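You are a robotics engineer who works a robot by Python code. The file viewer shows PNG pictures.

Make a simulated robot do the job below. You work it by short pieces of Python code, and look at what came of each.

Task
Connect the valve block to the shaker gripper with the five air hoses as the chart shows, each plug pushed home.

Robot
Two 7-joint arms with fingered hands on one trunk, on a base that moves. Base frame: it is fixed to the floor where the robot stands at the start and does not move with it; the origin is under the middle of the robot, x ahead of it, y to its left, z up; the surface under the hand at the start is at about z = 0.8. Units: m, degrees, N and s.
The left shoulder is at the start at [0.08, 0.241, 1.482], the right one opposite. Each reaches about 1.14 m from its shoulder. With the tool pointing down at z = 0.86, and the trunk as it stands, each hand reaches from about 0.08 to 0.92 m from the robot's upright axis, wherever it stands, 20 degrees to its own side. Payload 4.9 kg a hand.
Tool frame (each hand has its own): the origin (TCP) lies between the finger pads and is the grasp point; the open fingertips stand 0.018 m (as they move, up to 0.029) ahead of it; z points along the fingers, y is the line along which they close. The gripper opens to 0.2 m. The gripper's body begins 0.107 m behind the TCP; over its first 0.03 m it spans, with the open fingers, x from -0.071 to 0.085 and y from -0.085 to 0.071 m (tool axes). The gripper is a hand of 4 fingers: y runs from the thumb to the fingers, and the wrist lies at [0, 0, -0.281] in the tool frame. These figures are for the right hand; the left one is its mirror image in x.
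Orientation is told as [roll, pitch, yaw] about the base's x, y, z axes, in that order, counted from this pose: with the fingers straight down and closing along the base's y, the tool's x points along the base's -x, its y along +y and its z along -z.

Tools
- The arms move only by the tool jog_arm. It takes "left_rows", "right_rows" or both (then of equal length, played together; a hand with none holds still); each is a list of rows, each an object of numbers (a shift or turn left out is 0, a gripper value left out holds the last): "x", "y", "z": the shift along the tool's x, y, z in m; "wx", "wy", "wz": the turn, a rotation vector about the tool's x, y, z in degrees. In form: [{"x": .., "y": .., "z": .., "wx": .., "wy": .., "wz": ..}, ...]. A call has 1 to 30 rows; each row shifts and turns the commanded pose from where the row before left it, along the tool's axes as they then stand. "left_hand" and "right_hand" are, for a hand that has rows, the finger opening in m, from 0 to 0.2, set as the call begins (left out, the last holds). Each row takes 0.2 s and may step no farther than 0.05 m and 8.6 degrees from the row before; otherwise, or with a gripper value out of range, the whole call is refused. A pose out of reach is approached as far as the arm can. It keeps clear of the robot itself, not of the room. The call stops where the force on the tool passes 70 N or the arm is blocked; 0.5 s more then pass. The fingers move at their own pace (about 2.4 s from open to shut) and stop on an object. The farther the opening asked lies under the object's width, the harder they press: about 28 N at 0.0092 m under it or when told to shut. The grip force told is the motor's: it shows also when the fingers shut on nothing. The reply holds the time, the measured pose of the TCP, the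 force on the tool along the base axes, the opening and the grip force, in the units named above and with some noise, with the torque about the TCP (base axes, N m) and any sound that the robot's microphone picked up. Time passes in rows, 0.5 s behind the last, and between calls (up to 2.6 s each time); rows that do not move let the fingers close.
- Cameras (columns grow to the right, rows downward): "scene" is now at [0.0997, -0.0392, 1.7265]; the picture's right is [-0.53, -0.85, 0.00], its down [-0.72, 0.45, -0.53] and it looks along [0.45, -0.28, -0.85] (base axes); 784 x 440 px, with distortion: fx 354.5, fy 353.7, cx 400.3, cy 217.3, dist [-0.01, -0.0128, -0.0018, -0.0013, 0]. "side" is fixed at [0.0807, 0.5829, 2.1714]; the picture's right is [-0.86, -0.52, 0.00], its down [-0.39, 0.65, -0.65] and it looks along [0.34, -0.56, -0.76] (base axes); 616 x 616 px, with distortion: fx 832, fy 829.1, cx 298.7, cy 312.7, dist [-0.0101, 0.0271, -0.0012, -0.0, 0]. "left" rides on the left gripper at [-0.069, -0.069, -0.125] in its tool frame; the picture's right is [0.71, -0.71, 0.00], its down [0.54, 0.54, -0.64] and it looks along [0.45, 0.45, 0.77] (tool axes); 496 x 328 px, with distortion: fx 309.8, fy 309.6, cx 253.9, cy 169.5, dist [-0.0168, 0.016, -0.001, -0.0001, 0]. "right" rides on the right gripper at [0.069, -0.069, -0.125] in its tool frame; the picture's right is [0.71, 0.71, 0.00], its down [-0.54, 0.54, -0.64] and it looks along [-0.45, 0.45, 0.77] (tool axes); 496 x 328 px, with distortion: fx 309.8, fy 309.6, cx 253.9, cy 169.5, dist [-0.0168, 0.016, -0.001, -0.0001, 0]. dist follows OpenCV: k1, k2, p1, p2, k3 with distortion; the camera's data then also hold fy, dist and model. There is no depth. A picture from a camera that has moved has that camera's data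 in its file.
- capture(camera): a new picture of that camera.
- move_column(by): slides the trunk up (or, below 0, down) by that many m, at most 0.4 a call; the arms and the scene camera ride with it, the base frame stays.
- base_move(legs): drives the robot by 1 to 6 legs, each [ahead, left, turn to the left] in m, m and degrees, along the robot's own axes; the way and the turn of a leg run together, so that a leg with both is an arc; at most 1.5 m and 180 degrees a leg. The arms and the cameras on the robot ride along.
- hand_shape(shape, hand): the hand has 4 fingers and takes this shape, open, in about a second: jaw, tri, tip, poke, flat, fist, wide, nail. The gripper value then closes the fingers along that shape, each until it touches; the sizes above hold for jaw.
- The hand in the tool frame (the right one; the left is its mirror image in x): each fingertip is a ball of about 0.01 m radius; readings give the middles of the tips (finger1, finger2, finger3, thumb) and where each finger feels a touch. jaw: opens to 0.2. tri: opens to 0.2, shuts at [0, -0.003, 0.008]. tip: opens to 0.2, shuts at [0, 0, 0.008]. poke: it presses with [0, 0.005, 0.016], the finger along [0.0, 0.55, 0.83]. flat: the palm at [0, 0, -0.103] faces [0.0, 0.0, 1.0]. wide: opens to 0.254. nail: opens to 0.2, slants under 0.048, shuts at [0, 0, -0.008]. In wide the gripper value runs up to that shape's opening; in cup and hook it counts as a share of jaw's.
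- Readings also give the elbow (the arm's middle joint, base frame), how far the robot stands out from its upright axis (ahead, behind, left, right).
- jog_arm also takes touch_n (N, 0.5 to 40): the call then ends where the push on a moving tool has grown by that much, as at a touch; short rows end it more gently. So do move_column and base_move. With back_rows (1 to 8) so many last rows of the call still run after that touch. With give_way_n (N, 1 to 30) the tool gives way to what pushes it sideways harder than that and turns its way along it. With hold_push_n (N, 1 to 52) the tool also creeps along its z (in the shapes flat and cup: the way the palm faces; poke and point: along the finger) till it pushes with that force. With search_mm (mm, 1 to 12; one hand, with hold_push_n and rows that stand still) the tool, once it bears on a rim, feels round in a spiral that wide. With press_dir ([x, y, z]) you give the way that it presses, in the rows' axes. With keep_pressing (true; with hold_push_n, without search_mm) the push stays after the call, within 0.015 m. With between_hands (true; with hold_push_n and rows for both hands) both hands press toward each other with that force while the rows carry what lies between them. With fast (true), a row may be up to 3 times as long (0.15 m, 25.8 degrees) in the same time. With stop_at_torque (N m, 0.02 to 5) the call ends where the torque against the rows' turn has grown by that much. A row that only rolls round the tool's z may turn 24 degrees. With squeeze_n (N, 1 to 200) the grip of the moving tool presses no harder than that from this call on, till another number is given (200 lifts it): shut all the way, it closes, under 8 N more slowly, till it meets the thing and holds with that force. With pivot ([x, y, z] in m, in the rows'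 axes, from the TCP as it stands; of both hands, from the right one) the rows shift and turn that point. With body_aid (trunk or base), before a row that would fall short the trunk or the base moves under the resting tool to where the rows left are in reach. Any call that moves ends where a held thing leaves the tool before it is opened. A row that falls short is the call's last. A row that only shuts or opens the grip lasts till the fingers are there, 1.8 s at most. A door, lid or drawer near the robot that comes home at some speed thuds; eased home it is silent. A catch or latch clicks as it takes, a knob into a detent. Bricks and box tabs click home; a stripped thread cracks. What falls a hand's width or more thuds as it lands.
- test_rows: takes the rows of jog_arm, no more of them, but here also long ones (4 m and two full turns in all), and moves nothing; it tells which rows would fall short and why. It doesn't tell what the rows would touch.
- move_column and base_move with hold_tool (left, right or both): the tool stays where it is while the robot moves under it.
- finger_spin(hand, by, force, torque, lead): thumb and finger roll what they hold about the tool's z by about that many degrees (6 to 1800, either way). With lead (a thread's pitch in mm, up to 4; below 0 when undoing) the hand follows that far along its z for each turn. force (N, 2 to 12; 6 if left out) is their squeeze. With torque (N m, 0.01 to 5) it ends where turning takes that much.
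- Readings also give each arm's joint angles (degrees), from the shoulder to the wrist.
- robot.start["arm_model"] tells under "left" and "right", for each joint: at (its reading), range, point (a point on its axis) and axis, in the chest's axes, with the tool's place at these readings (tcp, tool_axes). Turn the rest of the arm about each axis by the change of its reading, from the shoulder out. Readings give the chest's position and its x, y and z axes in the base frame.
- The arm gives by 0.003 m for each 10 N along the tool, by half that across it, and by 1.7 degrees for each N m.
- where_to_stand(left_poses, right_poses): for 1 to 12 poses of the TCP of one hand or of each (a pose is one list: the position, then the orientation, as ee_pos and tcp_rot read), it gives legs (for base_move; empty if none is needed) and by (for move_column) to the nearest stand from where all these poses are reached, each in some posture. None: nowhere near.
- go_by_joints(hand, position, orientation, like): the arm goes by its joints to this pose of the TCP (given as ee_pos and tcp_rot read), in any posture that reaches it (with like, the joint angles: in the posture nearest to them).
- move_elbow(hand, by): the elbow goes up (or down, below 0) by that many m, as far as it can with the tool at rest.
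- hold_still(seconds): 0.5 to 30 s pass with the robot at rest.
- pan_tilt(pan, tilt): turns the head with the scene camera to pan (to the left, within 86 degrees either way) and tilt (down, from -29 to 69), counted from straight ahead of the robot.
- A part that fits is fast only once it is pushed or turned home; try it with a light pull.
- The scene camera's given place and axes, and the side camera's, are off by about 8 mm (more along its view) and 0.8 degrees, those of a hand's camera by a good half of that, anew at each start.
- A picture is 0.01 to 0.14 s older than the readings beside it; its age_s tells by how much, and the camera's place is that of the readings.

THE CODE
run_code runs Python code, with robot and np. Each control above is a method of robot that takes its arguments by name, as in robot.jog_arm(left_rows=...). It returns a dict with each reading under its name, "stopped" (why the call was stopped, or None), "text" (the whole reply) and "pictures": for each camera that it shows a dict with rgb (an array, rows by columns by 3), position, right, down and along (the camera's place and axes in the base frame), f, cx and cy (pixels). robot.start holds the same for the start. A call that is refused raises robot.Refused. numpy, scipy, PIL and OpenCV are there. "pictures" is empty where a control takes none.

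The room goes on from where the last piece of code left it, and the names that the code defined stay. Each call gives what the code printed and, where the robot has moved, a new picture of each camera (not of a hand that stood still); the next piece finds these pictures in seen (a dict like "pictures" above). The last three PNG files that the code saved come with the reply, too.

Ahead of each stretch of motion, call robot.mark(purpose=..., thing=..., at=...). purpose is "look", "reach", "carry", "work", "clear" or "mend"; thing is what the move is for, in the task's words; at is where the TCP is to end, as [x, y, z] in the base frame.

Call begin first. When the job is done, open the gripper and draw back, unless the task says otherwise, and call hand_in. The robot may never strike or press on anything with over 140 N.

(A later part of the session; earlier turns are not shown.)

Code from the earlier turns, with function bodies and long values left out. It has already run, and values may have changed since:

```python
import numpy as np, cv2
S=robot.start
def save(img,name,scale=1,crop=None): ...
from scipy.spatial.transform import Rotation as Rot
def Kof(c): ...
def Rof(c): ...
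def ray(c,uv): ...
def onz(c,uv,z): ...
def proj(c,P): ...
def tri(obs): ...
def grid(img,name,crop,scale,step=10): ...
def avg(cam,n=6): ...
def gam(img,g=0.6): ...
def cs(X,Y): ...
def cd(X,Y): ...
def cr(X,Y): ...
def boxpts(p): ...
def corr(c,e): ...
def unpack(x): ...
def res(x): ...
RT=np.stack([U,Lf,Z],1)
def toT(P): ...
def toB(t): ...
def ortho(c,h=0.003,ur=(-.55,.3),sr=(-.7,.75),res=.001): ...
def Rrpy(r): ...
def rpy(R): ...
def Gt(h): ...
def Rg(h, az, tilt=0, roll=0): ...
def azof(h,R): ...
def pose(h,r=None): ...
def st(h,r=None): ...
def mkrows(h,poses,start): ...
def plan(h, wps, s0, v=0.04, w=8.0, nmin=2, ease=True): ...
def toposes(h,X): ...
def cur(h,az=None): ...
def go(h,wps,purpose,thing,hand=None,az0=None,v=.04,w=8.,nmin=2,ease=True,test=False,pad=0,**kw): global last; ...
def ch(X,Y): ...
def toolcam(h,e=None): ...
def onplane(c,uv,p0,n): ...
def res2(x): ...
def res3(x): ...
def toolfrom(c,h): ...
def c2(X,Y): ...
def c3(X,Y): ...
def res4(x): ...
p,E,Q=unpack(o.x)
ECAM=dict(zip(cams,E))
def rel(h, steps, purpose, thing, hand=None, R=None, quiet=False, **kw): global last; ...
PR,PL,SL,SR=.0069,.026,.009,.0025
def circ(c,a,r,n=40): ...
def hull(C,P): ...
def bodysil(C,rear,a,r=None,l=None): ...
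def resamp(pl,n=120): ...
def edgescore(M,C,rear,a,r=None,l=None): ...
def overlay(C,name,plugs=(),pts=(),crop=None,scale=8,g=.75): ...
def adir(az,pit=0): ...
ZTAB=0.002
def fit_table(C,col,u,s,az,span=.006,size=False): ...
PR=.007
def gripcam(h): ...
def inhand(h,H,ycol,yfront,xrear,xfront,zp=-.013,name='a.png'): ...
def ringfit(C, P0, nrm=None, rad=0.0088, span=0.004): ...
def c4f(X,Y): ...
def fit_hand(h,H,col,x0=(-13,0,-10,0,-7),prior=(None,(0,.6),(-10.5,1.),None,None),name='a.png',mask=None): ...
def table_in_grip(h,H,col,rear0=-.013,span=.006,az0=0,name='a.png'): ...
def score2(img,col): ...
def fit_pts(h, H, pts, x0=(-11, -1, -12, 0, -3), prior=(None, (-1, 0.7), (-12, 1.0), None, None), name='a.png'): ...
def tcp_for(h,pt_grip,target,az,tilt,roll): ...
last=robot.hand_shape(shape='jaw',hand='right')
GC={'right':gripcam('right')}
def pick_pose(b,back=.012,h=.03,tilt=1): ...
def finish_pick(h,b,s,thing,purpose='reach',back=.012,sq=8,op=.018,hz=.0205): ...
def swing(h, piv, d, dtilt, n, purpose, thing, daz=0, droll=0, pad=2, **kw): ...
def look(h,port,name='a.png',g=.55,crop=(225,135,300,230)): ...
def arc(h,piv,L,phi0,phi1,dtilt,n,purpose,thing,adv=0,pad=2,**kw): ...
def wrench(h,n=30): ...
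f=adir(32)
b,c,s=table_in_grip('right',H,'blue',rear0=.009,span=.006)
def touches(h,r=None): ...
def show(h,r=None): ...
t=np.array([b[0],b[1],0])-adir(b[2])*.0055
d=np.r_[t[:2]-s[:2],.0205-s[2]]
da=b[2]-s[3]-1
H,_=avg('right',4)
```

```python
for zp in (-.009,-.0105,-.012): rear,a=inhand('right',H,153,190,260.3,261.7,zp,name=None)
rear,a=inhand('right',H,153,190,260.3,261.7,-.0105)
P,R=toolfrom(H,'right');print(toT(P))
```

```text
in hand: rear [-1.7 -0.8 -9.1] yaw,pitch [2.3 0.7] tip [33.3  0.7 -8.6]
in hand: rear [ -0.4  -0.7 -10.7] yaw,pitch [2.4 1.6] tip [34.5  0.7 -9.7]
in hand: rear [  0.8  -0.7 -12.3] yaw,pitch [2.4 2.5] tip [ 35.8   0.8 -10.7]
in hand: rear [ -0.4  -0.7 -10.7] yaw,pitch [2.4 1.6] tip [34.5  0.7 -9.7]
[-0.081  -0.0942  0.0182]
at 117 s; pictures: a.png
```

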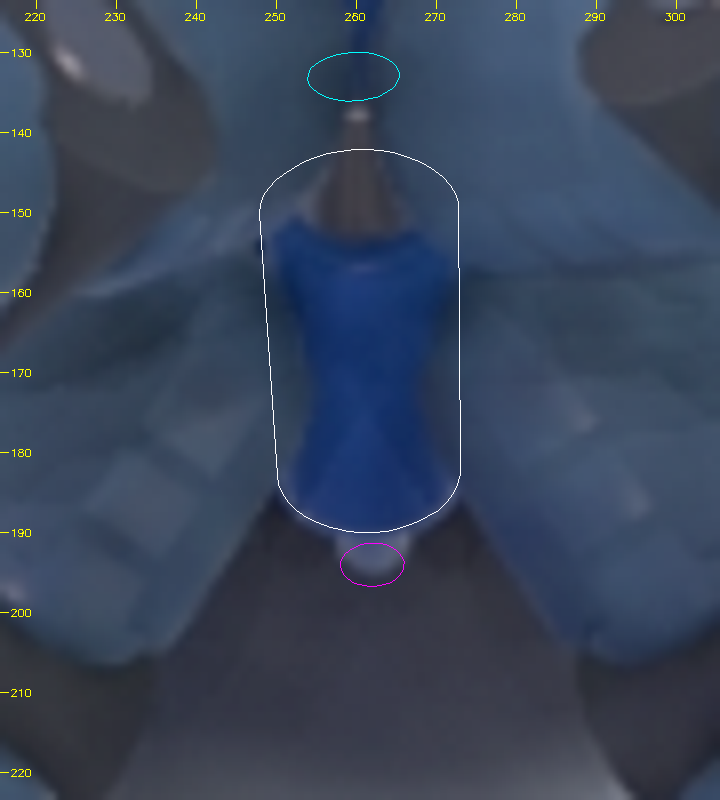

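```python
Rm=lambda a:Rot.from_euler('ZYX',[a[0],-a[1],a[2]],degrees=True).as_matrix()
def handpts(op=.02):
    # spheres (grip frame) of fingers, palm, camera and wrist
    e=max(0,op-.02)*.354;P=[];N=[]
    for sx in (1,-1):
        for sy in (1,-1):
            tip=np.array([sx*(.011+e*1.3),sy*(.014+e),-.007]);dip=np.array([sx*(.024+e*.9),sy*(.027+e*.7),.010]);pip=np.array([sx*(.041+e*.5),sy*(.043+e*.4),.046]);mcp=np.array([sx*.036,sy*.036,.105])
            for a,b_,r0,r1,nm in ((tip,dip,.008,.0105,'distal'),(dip,pip,.0105,.0115,'middle'),(pip,mcp,.0115,.014,'prox')):
                for t in np.linspace(0,1,5): P.append(np.r_[a+(b_-a)*t,r0+(r1-r0)*t]);N.append(('F' if sx>0 else 'R')+('L' if sy>0 else 'R')+nm)
            P.append([sx*.036,sy*.036,.125,.032]);N.append('palm')
    P+=[[0,0,.15,.06],[0,0,.19,.045],[0,0,.22,.036],[0,0,.25,.036],[0,0,.281,.041],[-.108,0,.137,.02],[-.08,0,.16,.015]];N+=['palm','palm','neck','neck','wrist','cam','cam']
    return np.array(P,float),N
def dbox(p,lo,hi):
    d=np.maximum(np.array(lo)-p,p-np.array(hi));return np.linalg.norm(np.maximum(d,0),axis=1)+np.minimum(d.max(1),0)
def dseg(p,a,b_):
    a=np.array(a,float);b_=np.array(b_,float);t=np.clip((p-a)@(b_-a)/((b_-a)@(b_-a)),0,1);return np.linalg.norm(p-a-np.outer(t,b_-a),axis=1)
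c0=np.array([-.113,.296,.27]);c1=np.array([-.232,-.106,.27]);c2=np.array([-.256,.34,0.]);e1=(c1-c0)/np.linalg.norm(c1-c0);e2=(c2-c0)-e1*((c2-c0)@e1);Lc=np.linalg.norm(e2);e2/=Lc;e3=np.cross(e1,e2)
def dchart(p):
    q_=(p-c0)@np.array([e1,e2,e3]).T;return dbox(q_,[0,0,-.003],[np.linalg.norm(c1-c0),Lc,.003])
SEATED={'g4':'blue'}
def world(p,skip=()):
    D={'valve':np.minimum(dbox(p,[-.0014,-.114,0],[.077,.103,.0905]),dbox(p,[.012,-.103,0],[.065,.092,.125])),
       'gripbox':np.minimum.reduce([dbox(p,[-.0018,-.415,0],[.136,-.1965,.0905]),dbox(p,[.035,-.41,0],[.11,-.20,.187]),dbox(p,[.06,-.32,0],[.13,-.29,.24])]),
       'chart':np.minimum.reduce([dchart(p),dseg(p,[-.106,.206,0],[-.17,.225,.22]),dseg(p,[-.18,-.037,0],[-.24,-.019,.22])]),'table':p[:,2]-.002,'wall':.23-p[:,0]}
    for k in SEATED:
        if k not in skip: t=toT(Q[k]);D[k]=np.minimum(dseg(p,t-[.006,0,0],t-[.02,0,0])-.007,dseg(p,t,t-[.05,0,.004])-.003)
    return D
def clear(X,op=.02,skip=(),pr=True):
    X=np.atleast_2d(X);P,N=handpts(op);out={}
    for i,x in enumerate(X):
        p=x[:3]+P[:,:3]@Rm(x[3:]).T
        for k,d in world(p,skip).items():
            d=d-P[:,3];j=d.argmin()
            if k not in out or d[j]<out[k][0]: out[k]=(d[j],N[j],i)
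    if pr: print({k:(round(v[0]*1e3,1),v[1],v[2]) for k,v in out.items() if v[0]<.04})
    return out
v5=toT(Q['v5']);print(v5)
tipg=np.array([.0335,0,-.009])
pre=tcp_for('right',tipg,v5+[-.013,0,-.003],0,22,6);print(np.round(pre,4))
s=st('right')
W=[[s[0],s[1],s[2]+.012,34,3,0],[-.074,-.091,.043,14,14,3],pre]
X=plan('right',W,s,v=.012,w=6);print(len(X));clear(X[2:])
for tl,ro in ((26,0),(30,10),(33,12),(33,20)):
    x=tcp_for('right',[.009,0,-.009],v5-[.016,0,0],0,tl,ro);print(tl,ro,np.round(x,4));clear([x,np.array(x)-[.02,0,0,0,0,0]])
```

```text
[-0.0014 -0.0856  0.0506]
[-0.0489 -0.0865  0.0434  0.     22.      6.    ]
10
{'valve': (np.float64(15.7), 'FRmiddle', 0), 'table': (np.float64(19.1), 'RRdistal', 0)}
26 0 [-0.0295 -0.0856  0.0548  0.     26.      0.    ]
{'valve': (np.float64(0.3), 'FLmiddle', 0), 'chart': (np.float64(21.1), 'wrist', 1), 'table': (np.float64(33.6), 'RLdistal', 0)}
30 10 [-0.0297 -0.0872  0.0538  0.     30.     10.    ]
{'valve': (np.float64(-0.3), 'FRdistal', 0), 'chart': (np.float64(15.5), 'wrist', 1), 'table': (np.float64(30.2), 'RRdistal', 0)}
33 12 [-0.0298 -0.0875  0.0531  0.     33.     12.    ]
{'valve': (np.float64(0.2), 'FRmiddle', 0), 'chart': (np.float64(10.6), 'wrist', 1), 'table': (np.float64(28.9), 'RRdistal', 0)}
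33 20 [-0.0296 -0.0887  0.0528  0.     33.     20.    ]
{'valve': (np.float64(-1.6), 'FRdistal', 0), 'table': (np.float64(27.3), 'RRdistal', 0)}
at 117 s; pictures: none, as the robot has not moved
```

```python
pre=tcp_for('right',tipg,v5+[-.012,0,-.002],0,22,0)
W=[[s[0],s[1],s[2]+.012,34,3,0],[-.074,-.091,.043,14,14,0],pre]
r=go('right',W,'carry','blue plug to valve port 5',v=.012,w=6)
H,g_,P,R=look('right','v5',crop=(215,110,310,230))
```

```text
right T [-0.0477 -0.0864  0.0402  0.2756 21.9959 -0.0626] F(T) [-1.  -0.6 -0.3]  M [-0.01  0.01  0.01] open 0.0203 grip 3.9
  j [77.6, 68.9, -120.8, 96.2, 40.8, -52.4, 19.2] elbow [-0.407 -0.355  0.499] stopped None t 119.0 
  tips [[-9.8, 9.4, -5.8], [10.3, 12.8, -7.4], [11.7, -13.8, -6.9], [-11.6, -11.0, -6.3]]
  touch [None, [10.4, 6.6, -8.3], [11.4, -6.4, -8.3], None]
ring [-0.0014 -0.0861  0.0504] r 9.13 px [261.8 207.8] score 0.244
[-0.0473 -0.0871  0.0411] [ 0.4136 21.9919 -0.1828]
at 119 s; pictures: scene, right, side, a.png
```

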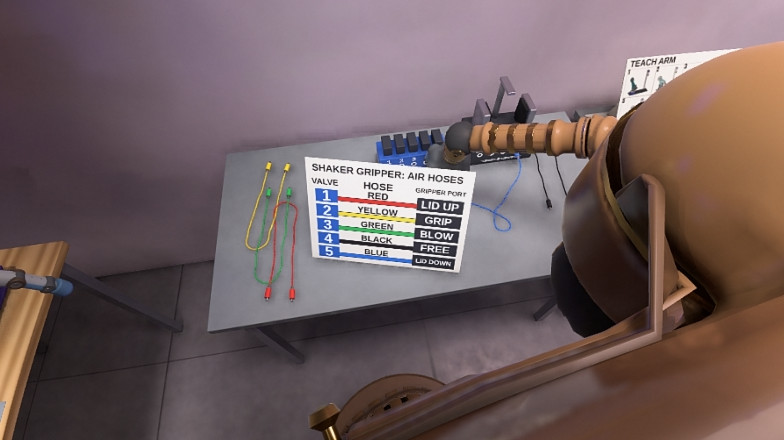

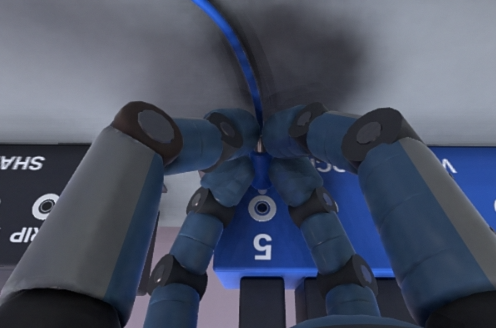

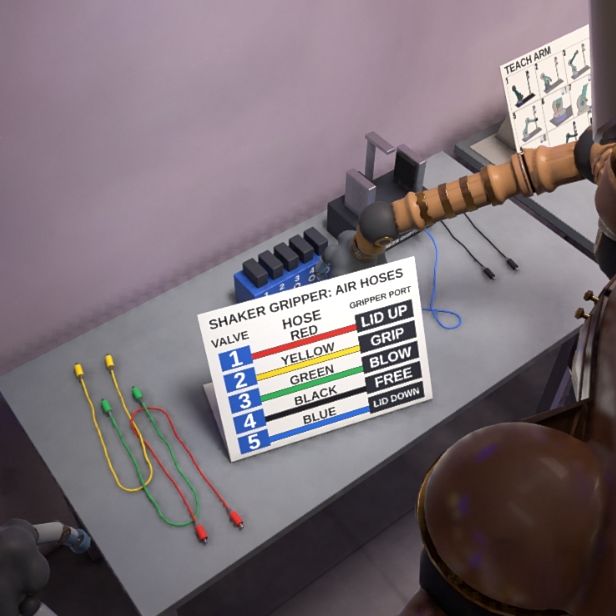

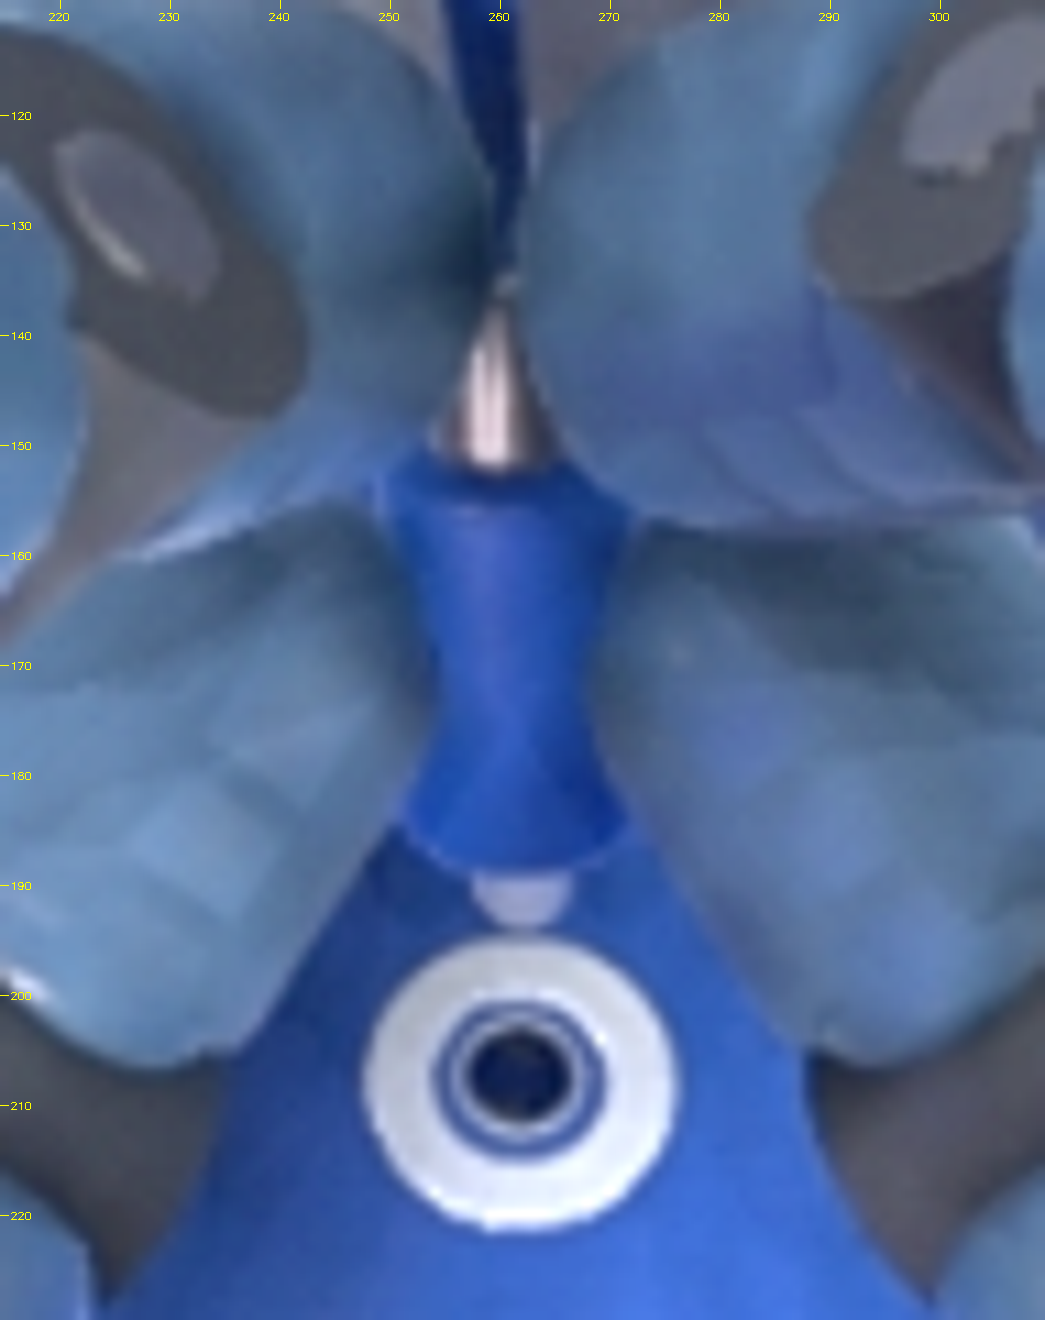

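```python
def aim(h,H,ring,tip_uv,xt=.0335):
    g=onplane(GC[h],tip_uv,[xt,0,0],np.array([1.,0,0]));P,R=toolfrom(H,h);t=toT(P+R@Gt(h)@g);d=toT(ring)-t
    print('tip in grip',(g*1e3).round(1),'tip T',t.round(4),'to mouth (mm)',(d*1e3).round(1));return g,d
rear,a=inhand('right',H,152.7,189,259.8,261.7,-.009,name=None)
for xt in (.032,.0335,.035): g,d=aim('right',H,g_,(262,191),xt)
print(SR)
```

```text
in hand: rear [-2.2 -1.  -8.9] yaw,pitch [ 3.  -0.9] tip [32.8  0.8 -9.4]
tip in grip [32.   0.7 -9.8] tip T [-0.014  -0.0862  0.044 ] to mouth (mm) [12.6  0.2  6.4]
tip in grip [ 33.5   0.7 -11.4] tip T [-0.012  -0.0862  0.0431] to mouth (mm) [10.6  0.1  7.3]
tip in grip [ 35.    0.8 -12.9] tip T [-0.0101 -0.0861  0.0423] to mouth (mm) [8.6 0.  8.2]
0.0025
at 119 s; pictures: none, as the robot has not moved
```

```python
r=rel('right',[[.005,0,.0042],[.004,.0001,.0017],[.002,0,.0005],[0,0,0],[0,0,0]],'carry','blue plug to valve port 5')
H,g_,P,R=look('right','v5',crop=(225,135,300,225))
```

```text
right T [-0.0374 -0.0866  0.0465  0.4053 22.0638 -0.1418] F(T) [-1.6 -0.3 -0.2] mean M [-0.04 -0.01  0.  ] open 0.02 grip 4.1
  j [76.7, 69.4, -119.9, 95.1, 42.1, -52.3, 18.3] elbow [-0.401 -0.351  0.502] stopped stopped in row 5 (right hand): the held thing left the tool; the commanded pose is now the measured one t 120.4 
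  tips [[-9.8, 9.4, -5.8], [9.3, 13.4, -6.1], [10.5, -14.4, -6.7], [-11.6, -11.0, -6.3]]
  touch [None, [9.5, 5.1, -10.3], [9.3, -6.8, -9.1], None]
   stopped in row 5 (right hand) the held thing left the tool; the commanded pose is now the measured one
ring [-0.0014 -0.0854  0.0508] r 9.02 px [261.9 193.9] score 0.097
[-0.0372 -0.0863  0.0469] [ 0.4792 22.0309 -0.1216]
at 120 s; pictures: scene, right, side, a.png
```

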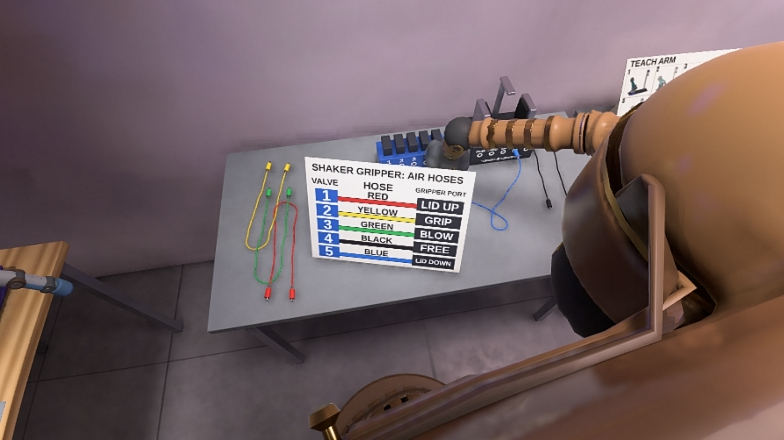

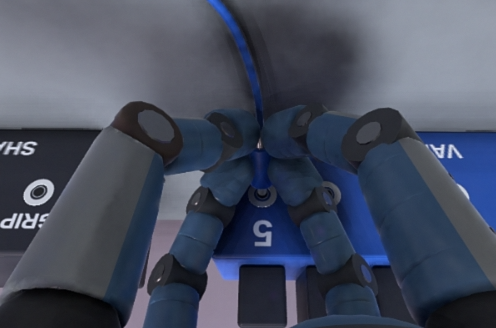

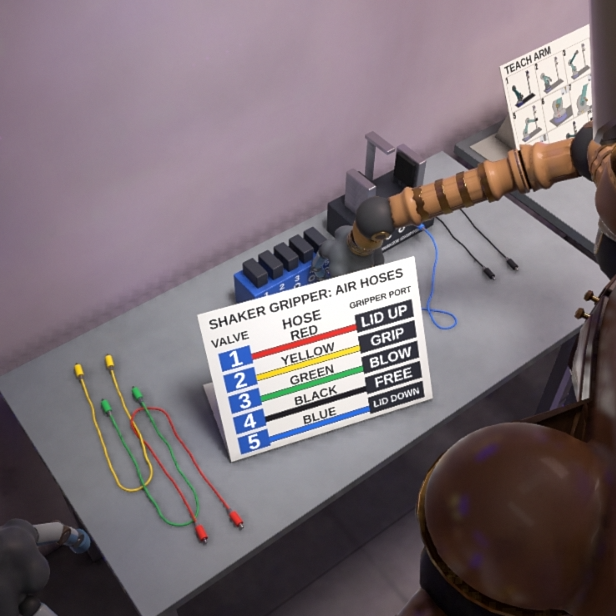

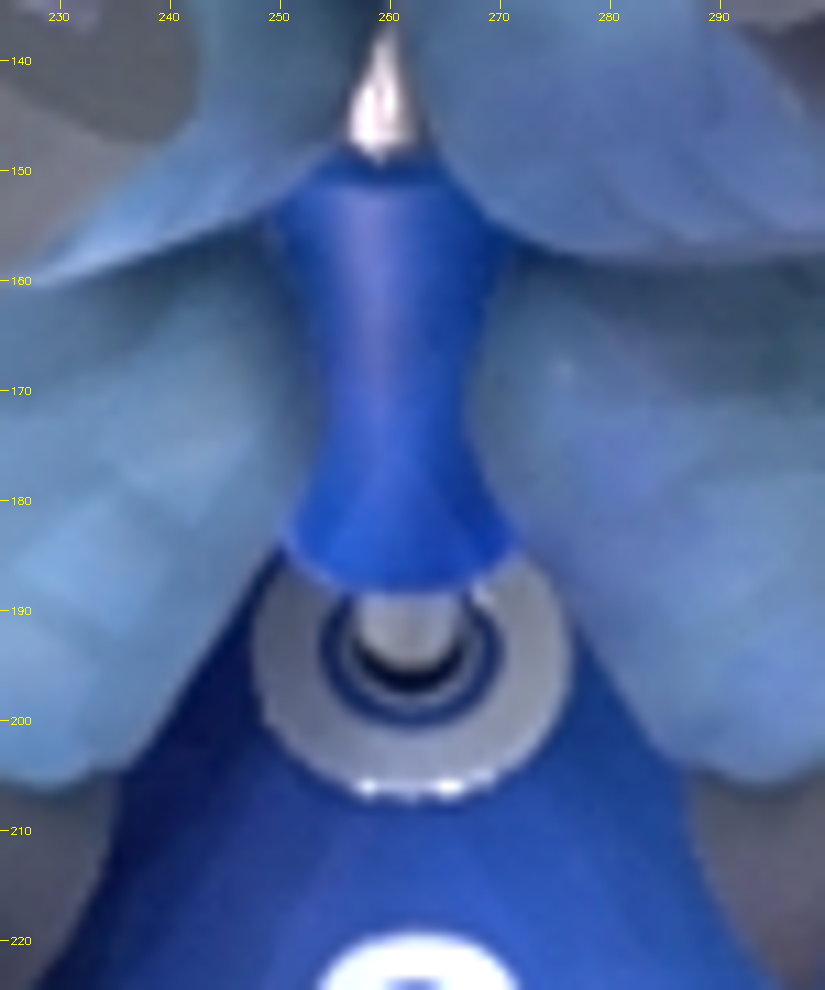

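```python
for zp in (-.009,-.0105,-.012): rear,a=inhand('right',H,149.5,188.3,259.2,261.3,zp,name=None)
for xt in (.031,.0325,.034): g,d=aim('right',H,g_,(261.8,192.2),xt)
pin=toT(P)+Rm(azof('right',R))@np.array([.0095,0,-.0098]);dd=toT(g_)-pin;print(pin,dd,np.linalg.norm(dd),np.degrees(np.arctan2(dd[2],dd[0])))
```

```text
in hand: rear [-3.6 -1.3 -9.4] yaw,pitch [3.1 3.6] tip [31.3  0.5 -7.2]
in hand: rear [ -2.4  -1.3 -11. ] yaw,pitch [3.1 4.6] tip [32.5  0.6 -8.2]
in hand: rear [ -1.1  -1.3 -12.6] yaw,pitch [3.2 5.6] tip [33.7  0.6 -9.2]
tip in grip [31.   0.5 -7.7] tip T [-0.0056 -0.0856  0.0514] to mouth (mm) [ 4.2  0.2 -0.7]
tip in grip [32.5  0.6 -9.2] tip T [-0.0037 -0.0855  0.0505] to mouth (mm) [2.2 0.1 0.2]
tip in grip [ 34.    0.6 -10.8] tip T [-0.0017 -0.0855  0.0497] to mouth (mm) [0.2 0.1 1.1]
[-0.0248 -0.0863  0.0414] [0.0233 0.0009 0.0094] 0.02513790415065466 21.85077295796393
at 120 s; pictures: none, as the robot has not moved
```

```python
r=arc('right',np.array([.0094,0,-.0103]),.0235,26,12,3,3,'work','blue plug into valve port 5',adv=.0013,pad=2)
H,g_,P,R=look('right','v5',crop=(225,135,300,225))
```

```text
right T [-0.0375 -0.087   0.0513  0.4492 24.6271 -0.0935] F(T) [-0.5 -0.3 -0.3] mean M [-0.02 -0.03 -0.02] open 0.02 grip 3.7
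  j [78.5, 68.6, -120.2, 97.2, 37.4, -52.1, 20.5] elbow [-0.411 -0.357  0.496] stopped None t 121.5 
  tips [[-9.8, 9.4, -5.8], [10.4, 12.9, -5.7], [9.8, -12.7, -6.4], [-11.6, -11.0, -6.3]]
  touch [None, [11.6, 6.1, -16.3], [11.4, -6.7, -16.4], None]
ring [-0.0014 -0.0856  0.0518] r 7.87 px [261.9 187.8] score 0.077
[-0.0388 -0.0866  0.0511] [ 0.4928 24.8624 -0.1503]
at 122 s; pictures: scene, right, side, a.png
```

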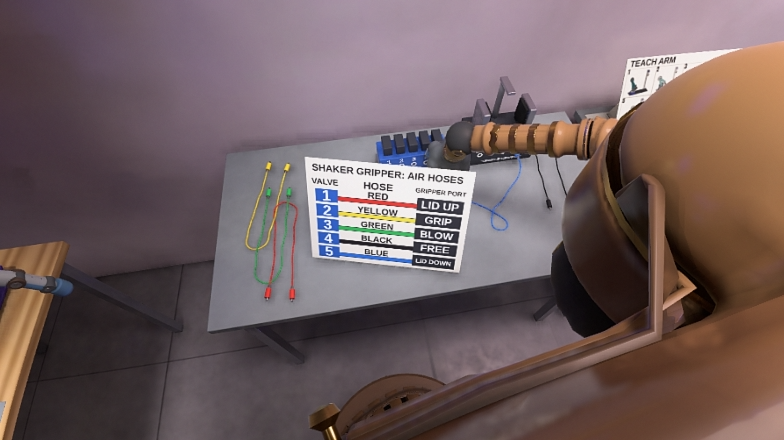

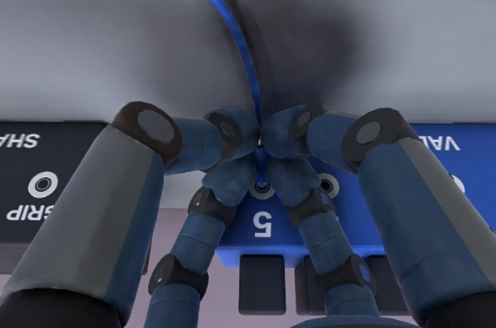

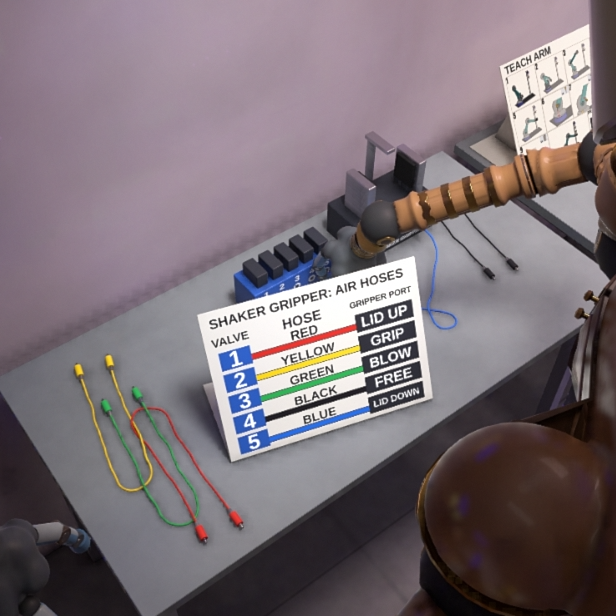

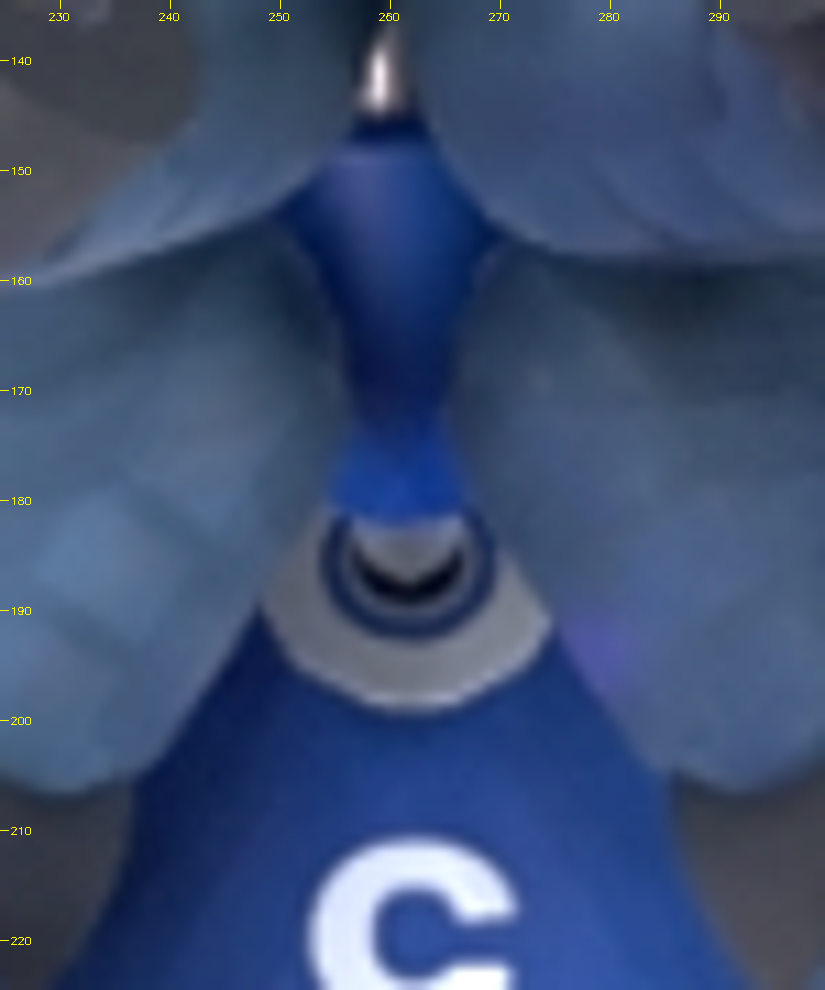

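```python
s=st('right');tipT=np.array([-.003,-.0856,.0505]);rearT=tipT-adir(0,27)*.035
x=tcp_for('right',[.019,0,-.008],rearT,0,24,8);print(np.round(x,4));clear([x],op=.03)
d=np.array(x)-s
r=rel('right',[[0,0,0],[0,0,0],list(d*.25),list(d*.35),list(d*.28),list(d*.12)],'mend','blue plug at valve port 5, new grip at its collar',hand=.03)
H,g_,P,R=look('right','v5',crop=(205,90,320,240))
```

```text
[-0.0548 -0.0867  0.0341  0.     24.      8.    ]
{'valve': (np.float64(20.6), 'FRdistal', 0), 'chart': (np.float64(26.4), 'wrist', 0), 'table': (np.float64(9.2), 'RRdistal', 0)}
right T [-0.055  -0.0847  0.0343  0.0242 24.3127  8.0329] F(T) [0.3 0.  0.7]  M [ 0.03 -0.02  0.04] open 0.03 grip 0.1
  j [82.6, 68.2, -122.4, 96.3, 42.6, -42.0, 14.1] elbow [-0.437 -0.376  0.492] stopped None t 123.6 
  tips [[-17.7, 17.5, -7.1], [17.2, 17.2, -7.8], [16.8, -18.0, -7.4], [-18.5, -17.2, -7.3]]
  touch [None, None, None, None]
ring [-0.0014 -0.0854  0.0509] r 9.19 px [260.2 219.2] score 0.4
[-0.0554 -0.0863  0.0346] [ 0.0728 24.3117  8.0552]
at 124 s; pictures: scene, right, side, a.png
```

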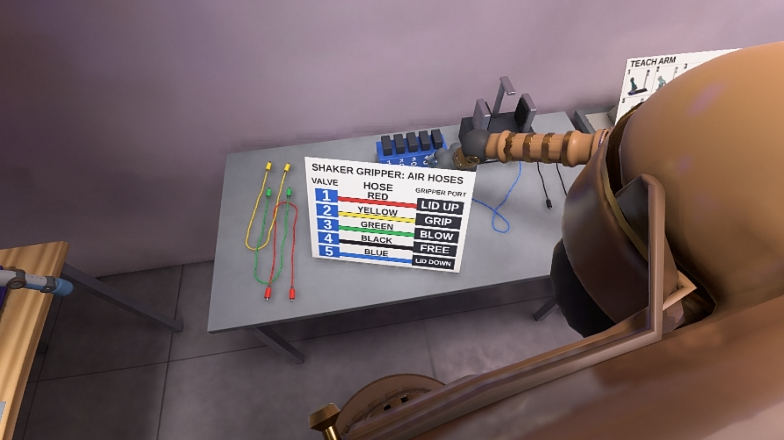

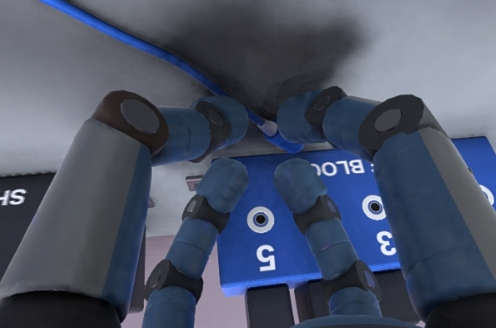

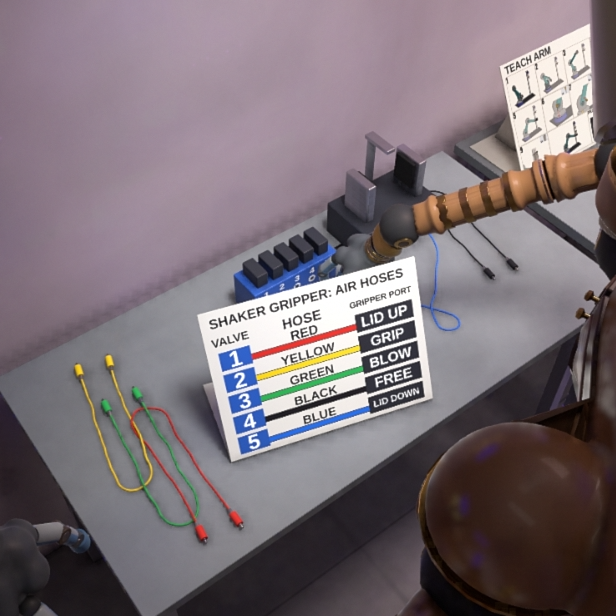

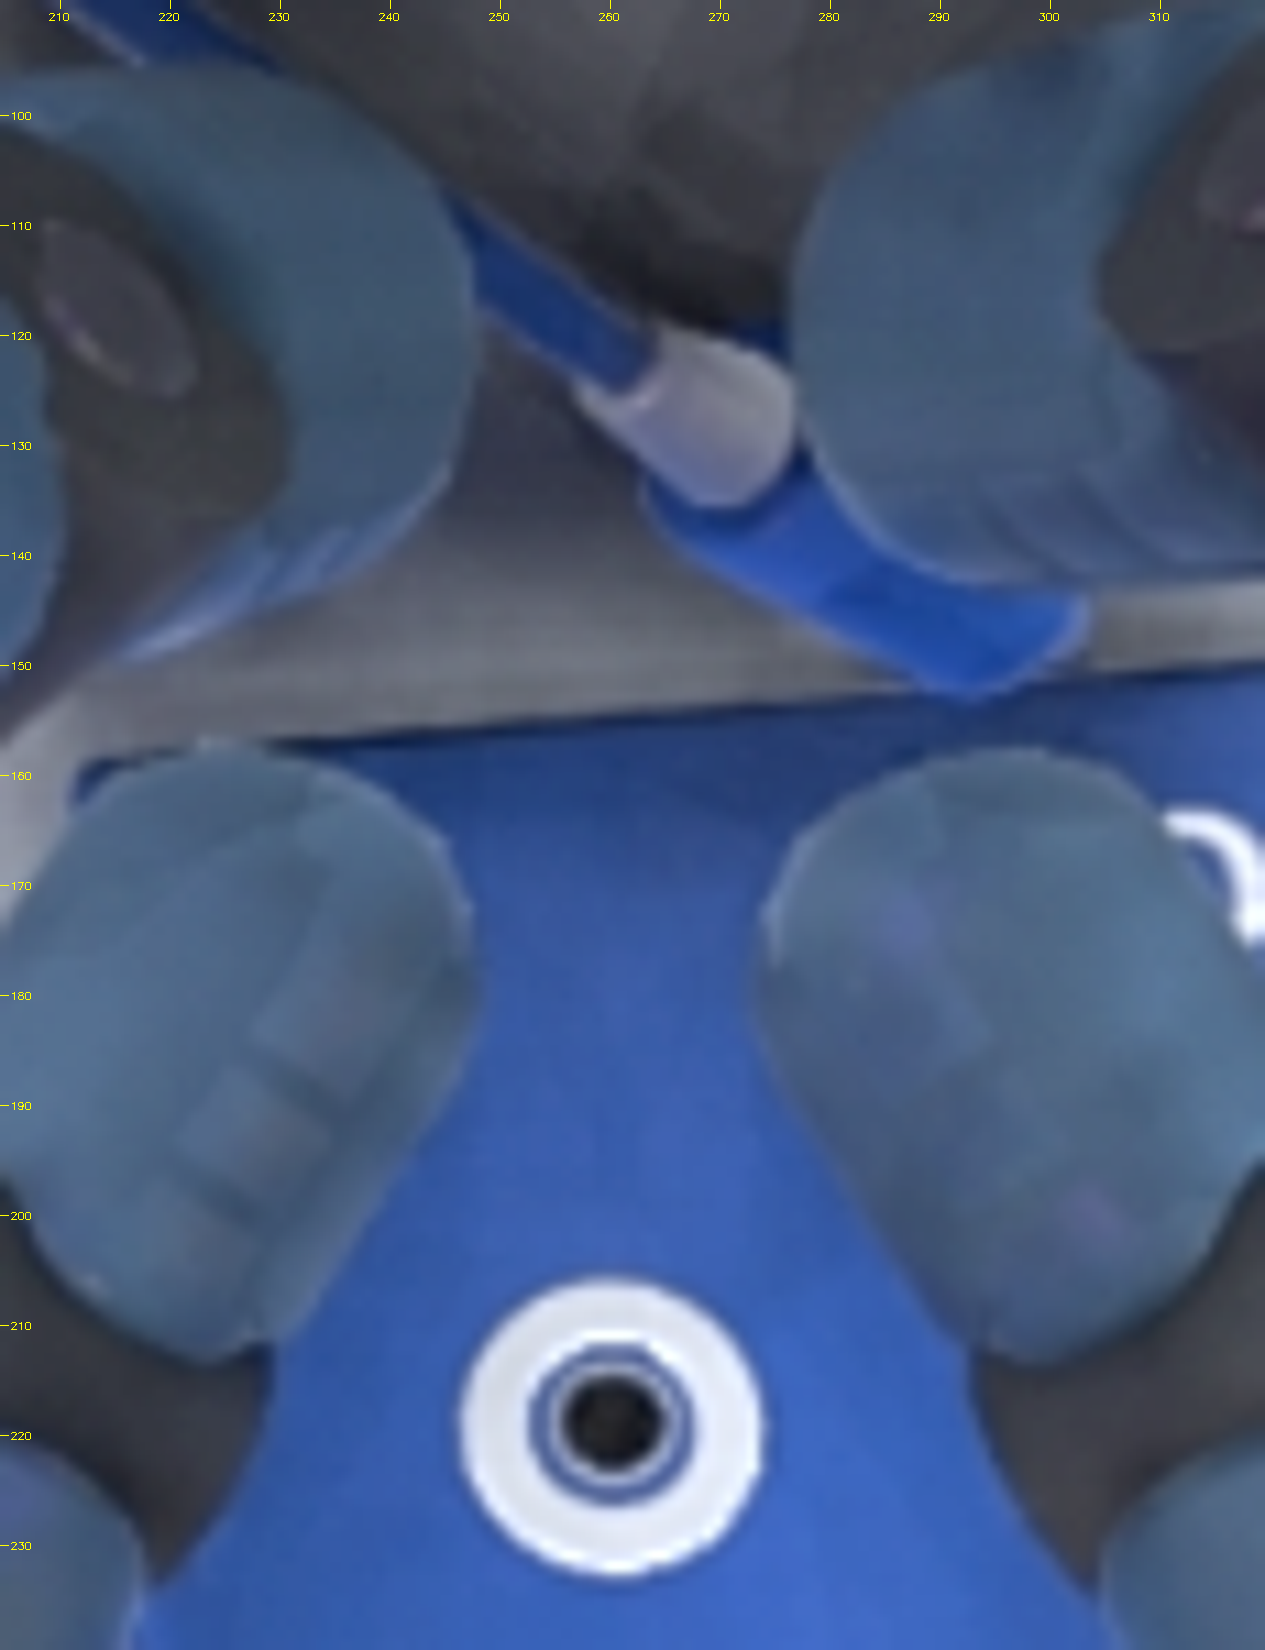

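```python
C=corr(H,ECAM['right'])
p=toT(onz(C,(271,129),.809));print(p)
b=fit_table(C,'blue',p[0],p[1],40,span=.003)
overlay(C,'a.png',[(toB([b[0],b[1],ZTAB+PR]),RT@adir(b[2]))])
for uv in [(247,111),(215,88),(185,66),(160,52),(130,40),(100,27),(50,1)]:
    print(uv,toT(onz(C,uv,.8+.005)).round(4))
grid(gam(H['rgb'],.7),'b.png',(0,0,330,180),3)
```

```text
[-0.0458 -0.0764  0.009 ]
plug rear u,s,az [-45.28 -75.89  42.93] score 0.054
(247, 111) [-0.06   -0.0909  0.005 ]
(215, 88) [-0.0808 -0.1076  0.005 ]
(185, 66) [-0.0966 -0.12    0.005 ]
(160, 52) [-0.1053 -0.1291  0.005 ]
(130, 40) [-0.112  -0.1393  0.005 ]
(100, 27) [-0.1185 -0.1482  0.005 ]
(50, 1) [-0.1294 -0.1603  0.005 ]
at 124 s; pictures: a.png, b.png
```

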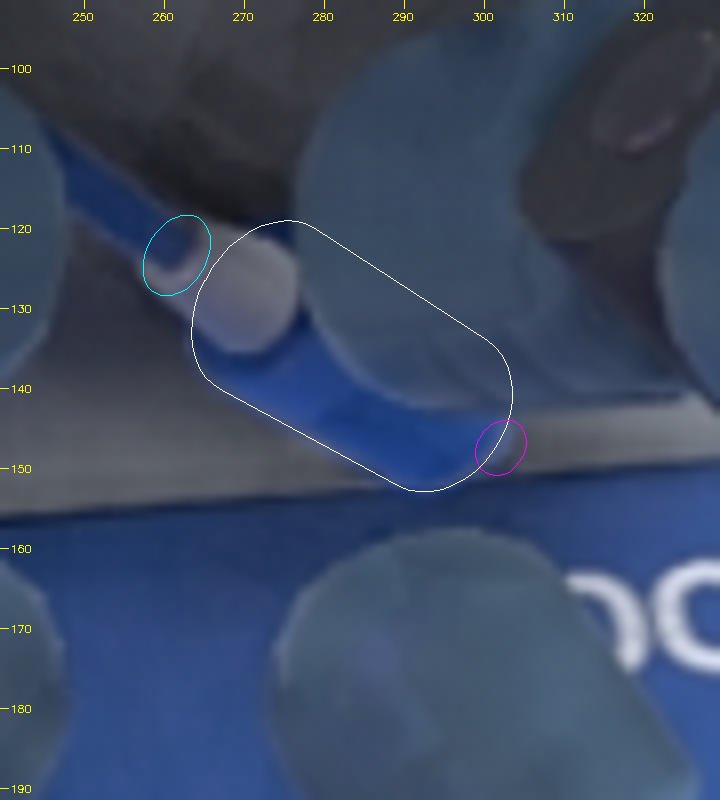

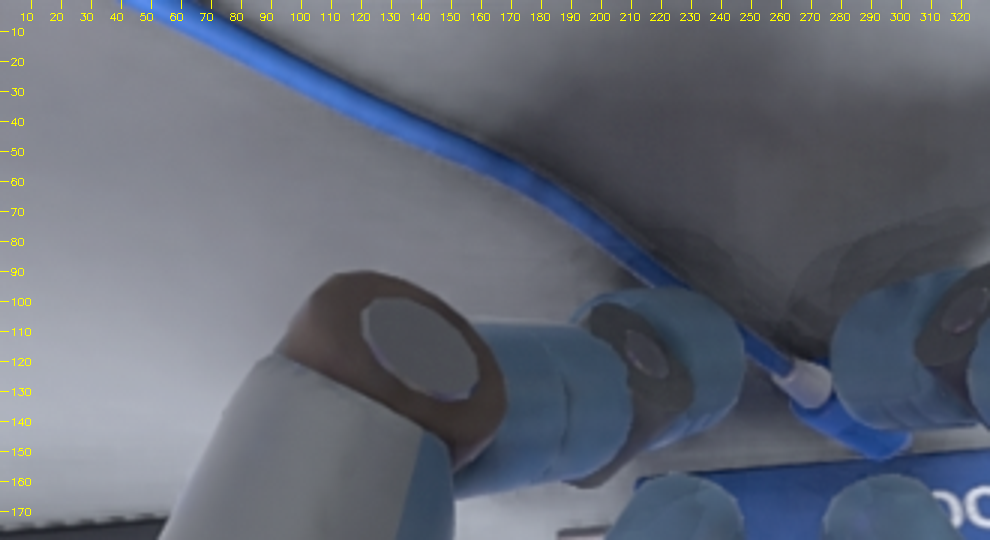

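```python
s=st('right')
W=[[-.066,-.094,.042,14,14,4],[-.078,-.1055,.036,39,2,0],[-.078,-.1055,.0215,40,1,0]]
X=plan('right',W,s,v=.012,w=7);clear(X,op=.025)
r=go('right',W,'mend','blue hose, to draw its plug away from the valve block',hand=.024,v=.012,w=7)
H,_=avg('right',4);grid(gam(H['rgb'],.6),'a.png',(190,70,330,260),5)
```

```text
{'valve': (np.float64(5.5), 'FRmiddle', 9), 'chart': (np.float64(32.9), 'wrist', 0), 'table': (np.float64(4.3), 'RLdistal', 9)}
right T [-0.0786 -0.106   0.0207 39.8052  0.9192 -0.2122] F(T) [-0.  -0.4  0.3]  M [ 0.   -0.03 -0.02] open 0.0232 grip 0.0
  j [66.9, 77.9, -127.1, 84.0, 78.8, -51.3, -37.7] elbow [-0.339 -0.32   0.56 ] stopped None t 125.9 
  tips [[-14.9, 15.6, -8.8], [15.4, 16.0, -8.1], [15.8, -15.8, -7.8], [-15.8, -15.4, -8.4]]
  touch [None, None, None, None]
at 126 s; pictures: scene, right, side, a.png
```

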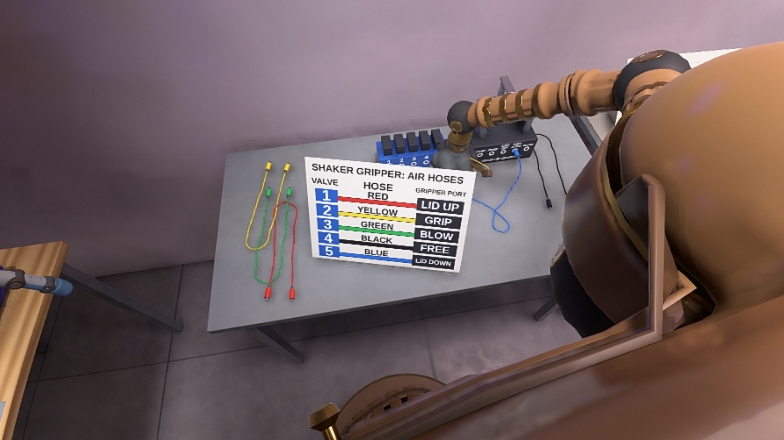

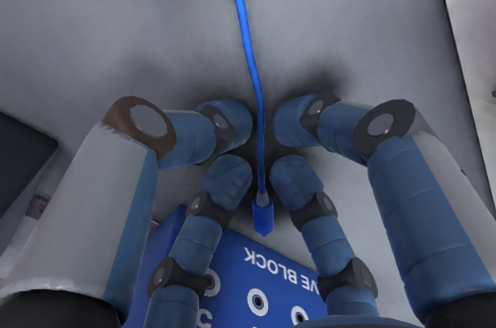

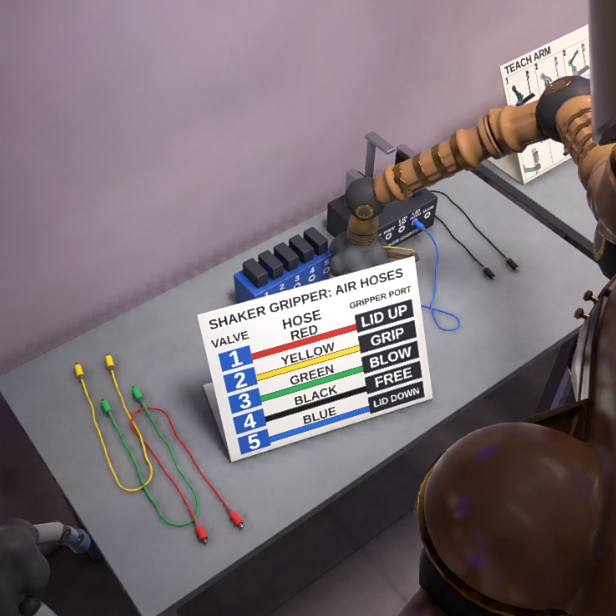

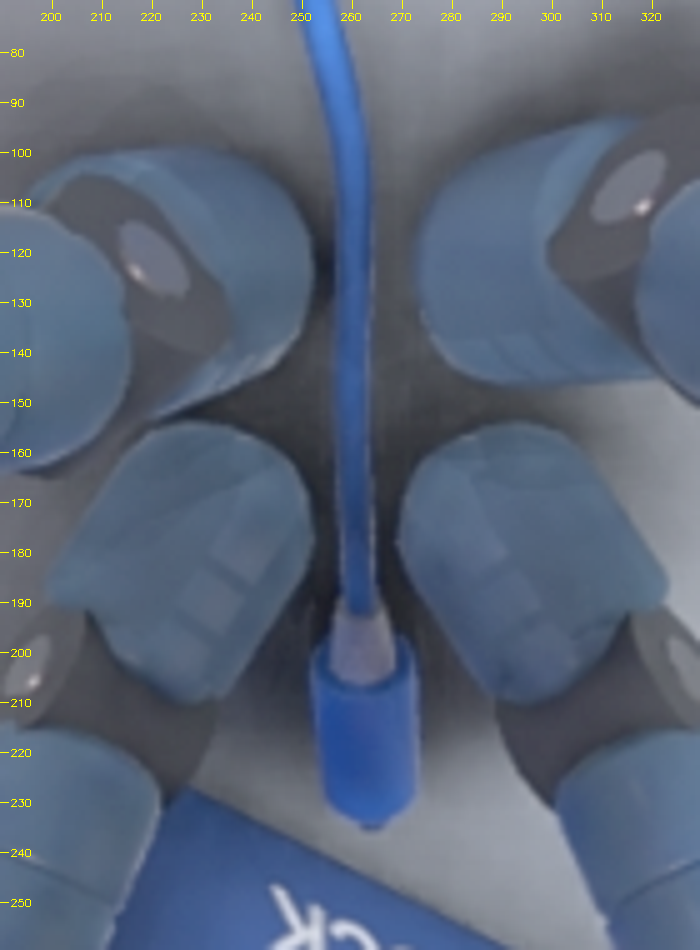

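```python
r=rel('right',[[0,0,0]]*4,'mend','blue hose, to draw its plug away from the valve block',hand=.002,squeeze_n=6)
H,_=avg('right',4);grid(gam(H['rgb'],.6),'a.png',(190,70,330,260),5)
```

```text
right T [-0.079  -0.1057  0.0246 39.8067  1.0606 -0.2122] F(T) [-0.4  0.   2.2] mean M [0.07 0.03 0.01] open 0.0002 grip 6.1
  j [67.0, 78.0, -127.0, 84.2, 78.9, -51.4, -37.8] elbow [-0.341 -0.319  0.565] stopped None t 127.5 
  tips [[-6.1, 6.1, -12.9], [7.9, 7.8, -12.6], [6.5, -6.4, -13.1], [-8.5, -7.8, -12.4]]
  touch [None, None, None, None]
at 130 s; pictures: scene, right, side, a.png
```

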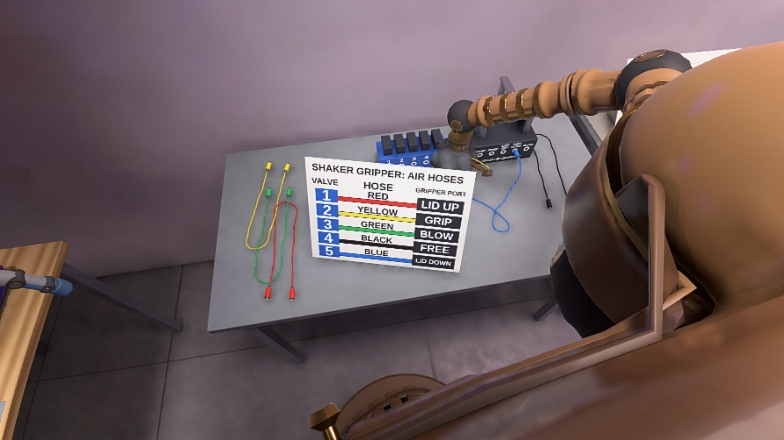

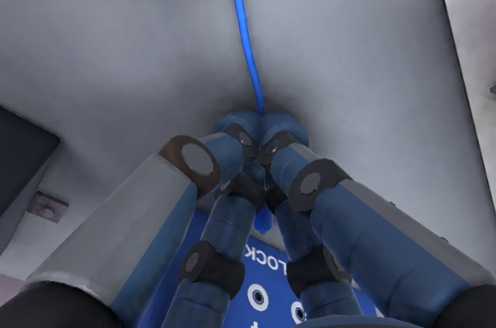

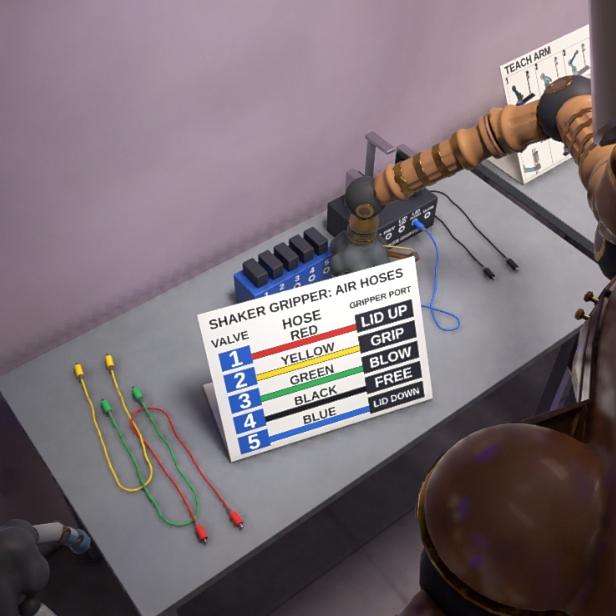

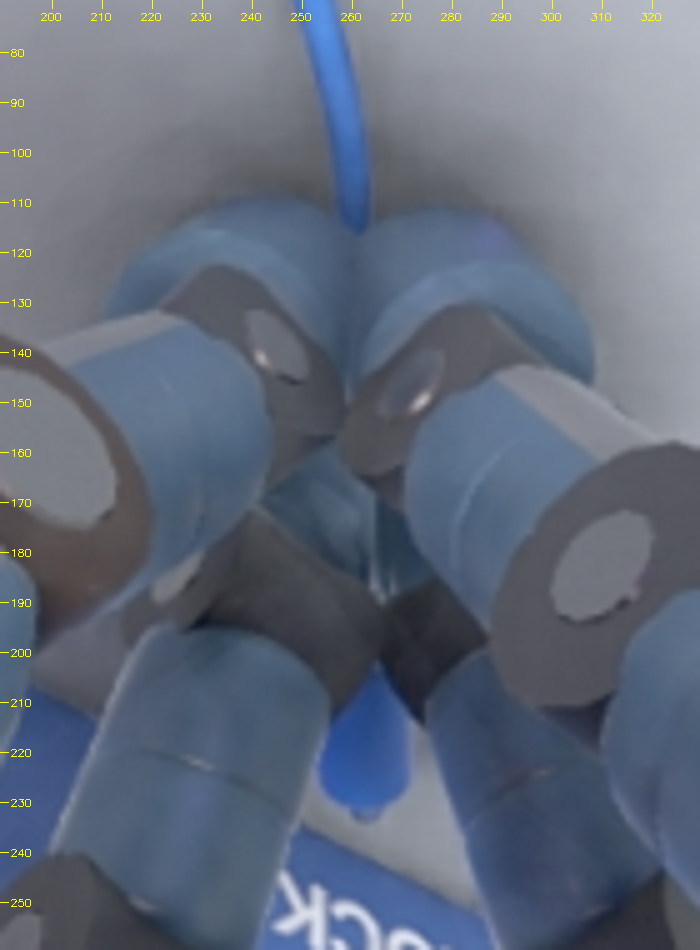

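```python
r=rel('right',[[0,0,-.0022],[-.005,-.001,0,-2],[-.007,-.002,0,-3],[-.007,-.002,0,-3],[-.004,-.001,0,-2],[0,0,0]],'mend','blue hose, drawing its plug away from the valve block')
H,_=avg('right',4);grid(gam(H['rgb'],.6),'a.png',(190,70,330,260),5)
```

```text
right T [-0.098  -0.1098  0.0249 30.1146  1.697  -0.1417] F(T) [ 4.2  1.4 10.2]  M [ 0.16 -0.08 -0.07] open 0.0002 grip 6.1
  j [69.8, 77.8, -127.3, 88.1, 75.3, -51.5, -25.5] elbow [-0.349 -0.334  0.562] stopped None t 132.8 
  tips [[-6.2, 5.7, -13.0], [7.9, 7.8, -12.6], [5.7, -5.7, -11.5], [-8.5, -7.8, -12.4]]
  touch [None, None, None, None]
at 133 s; pictures: scene, right, side, a.png
```

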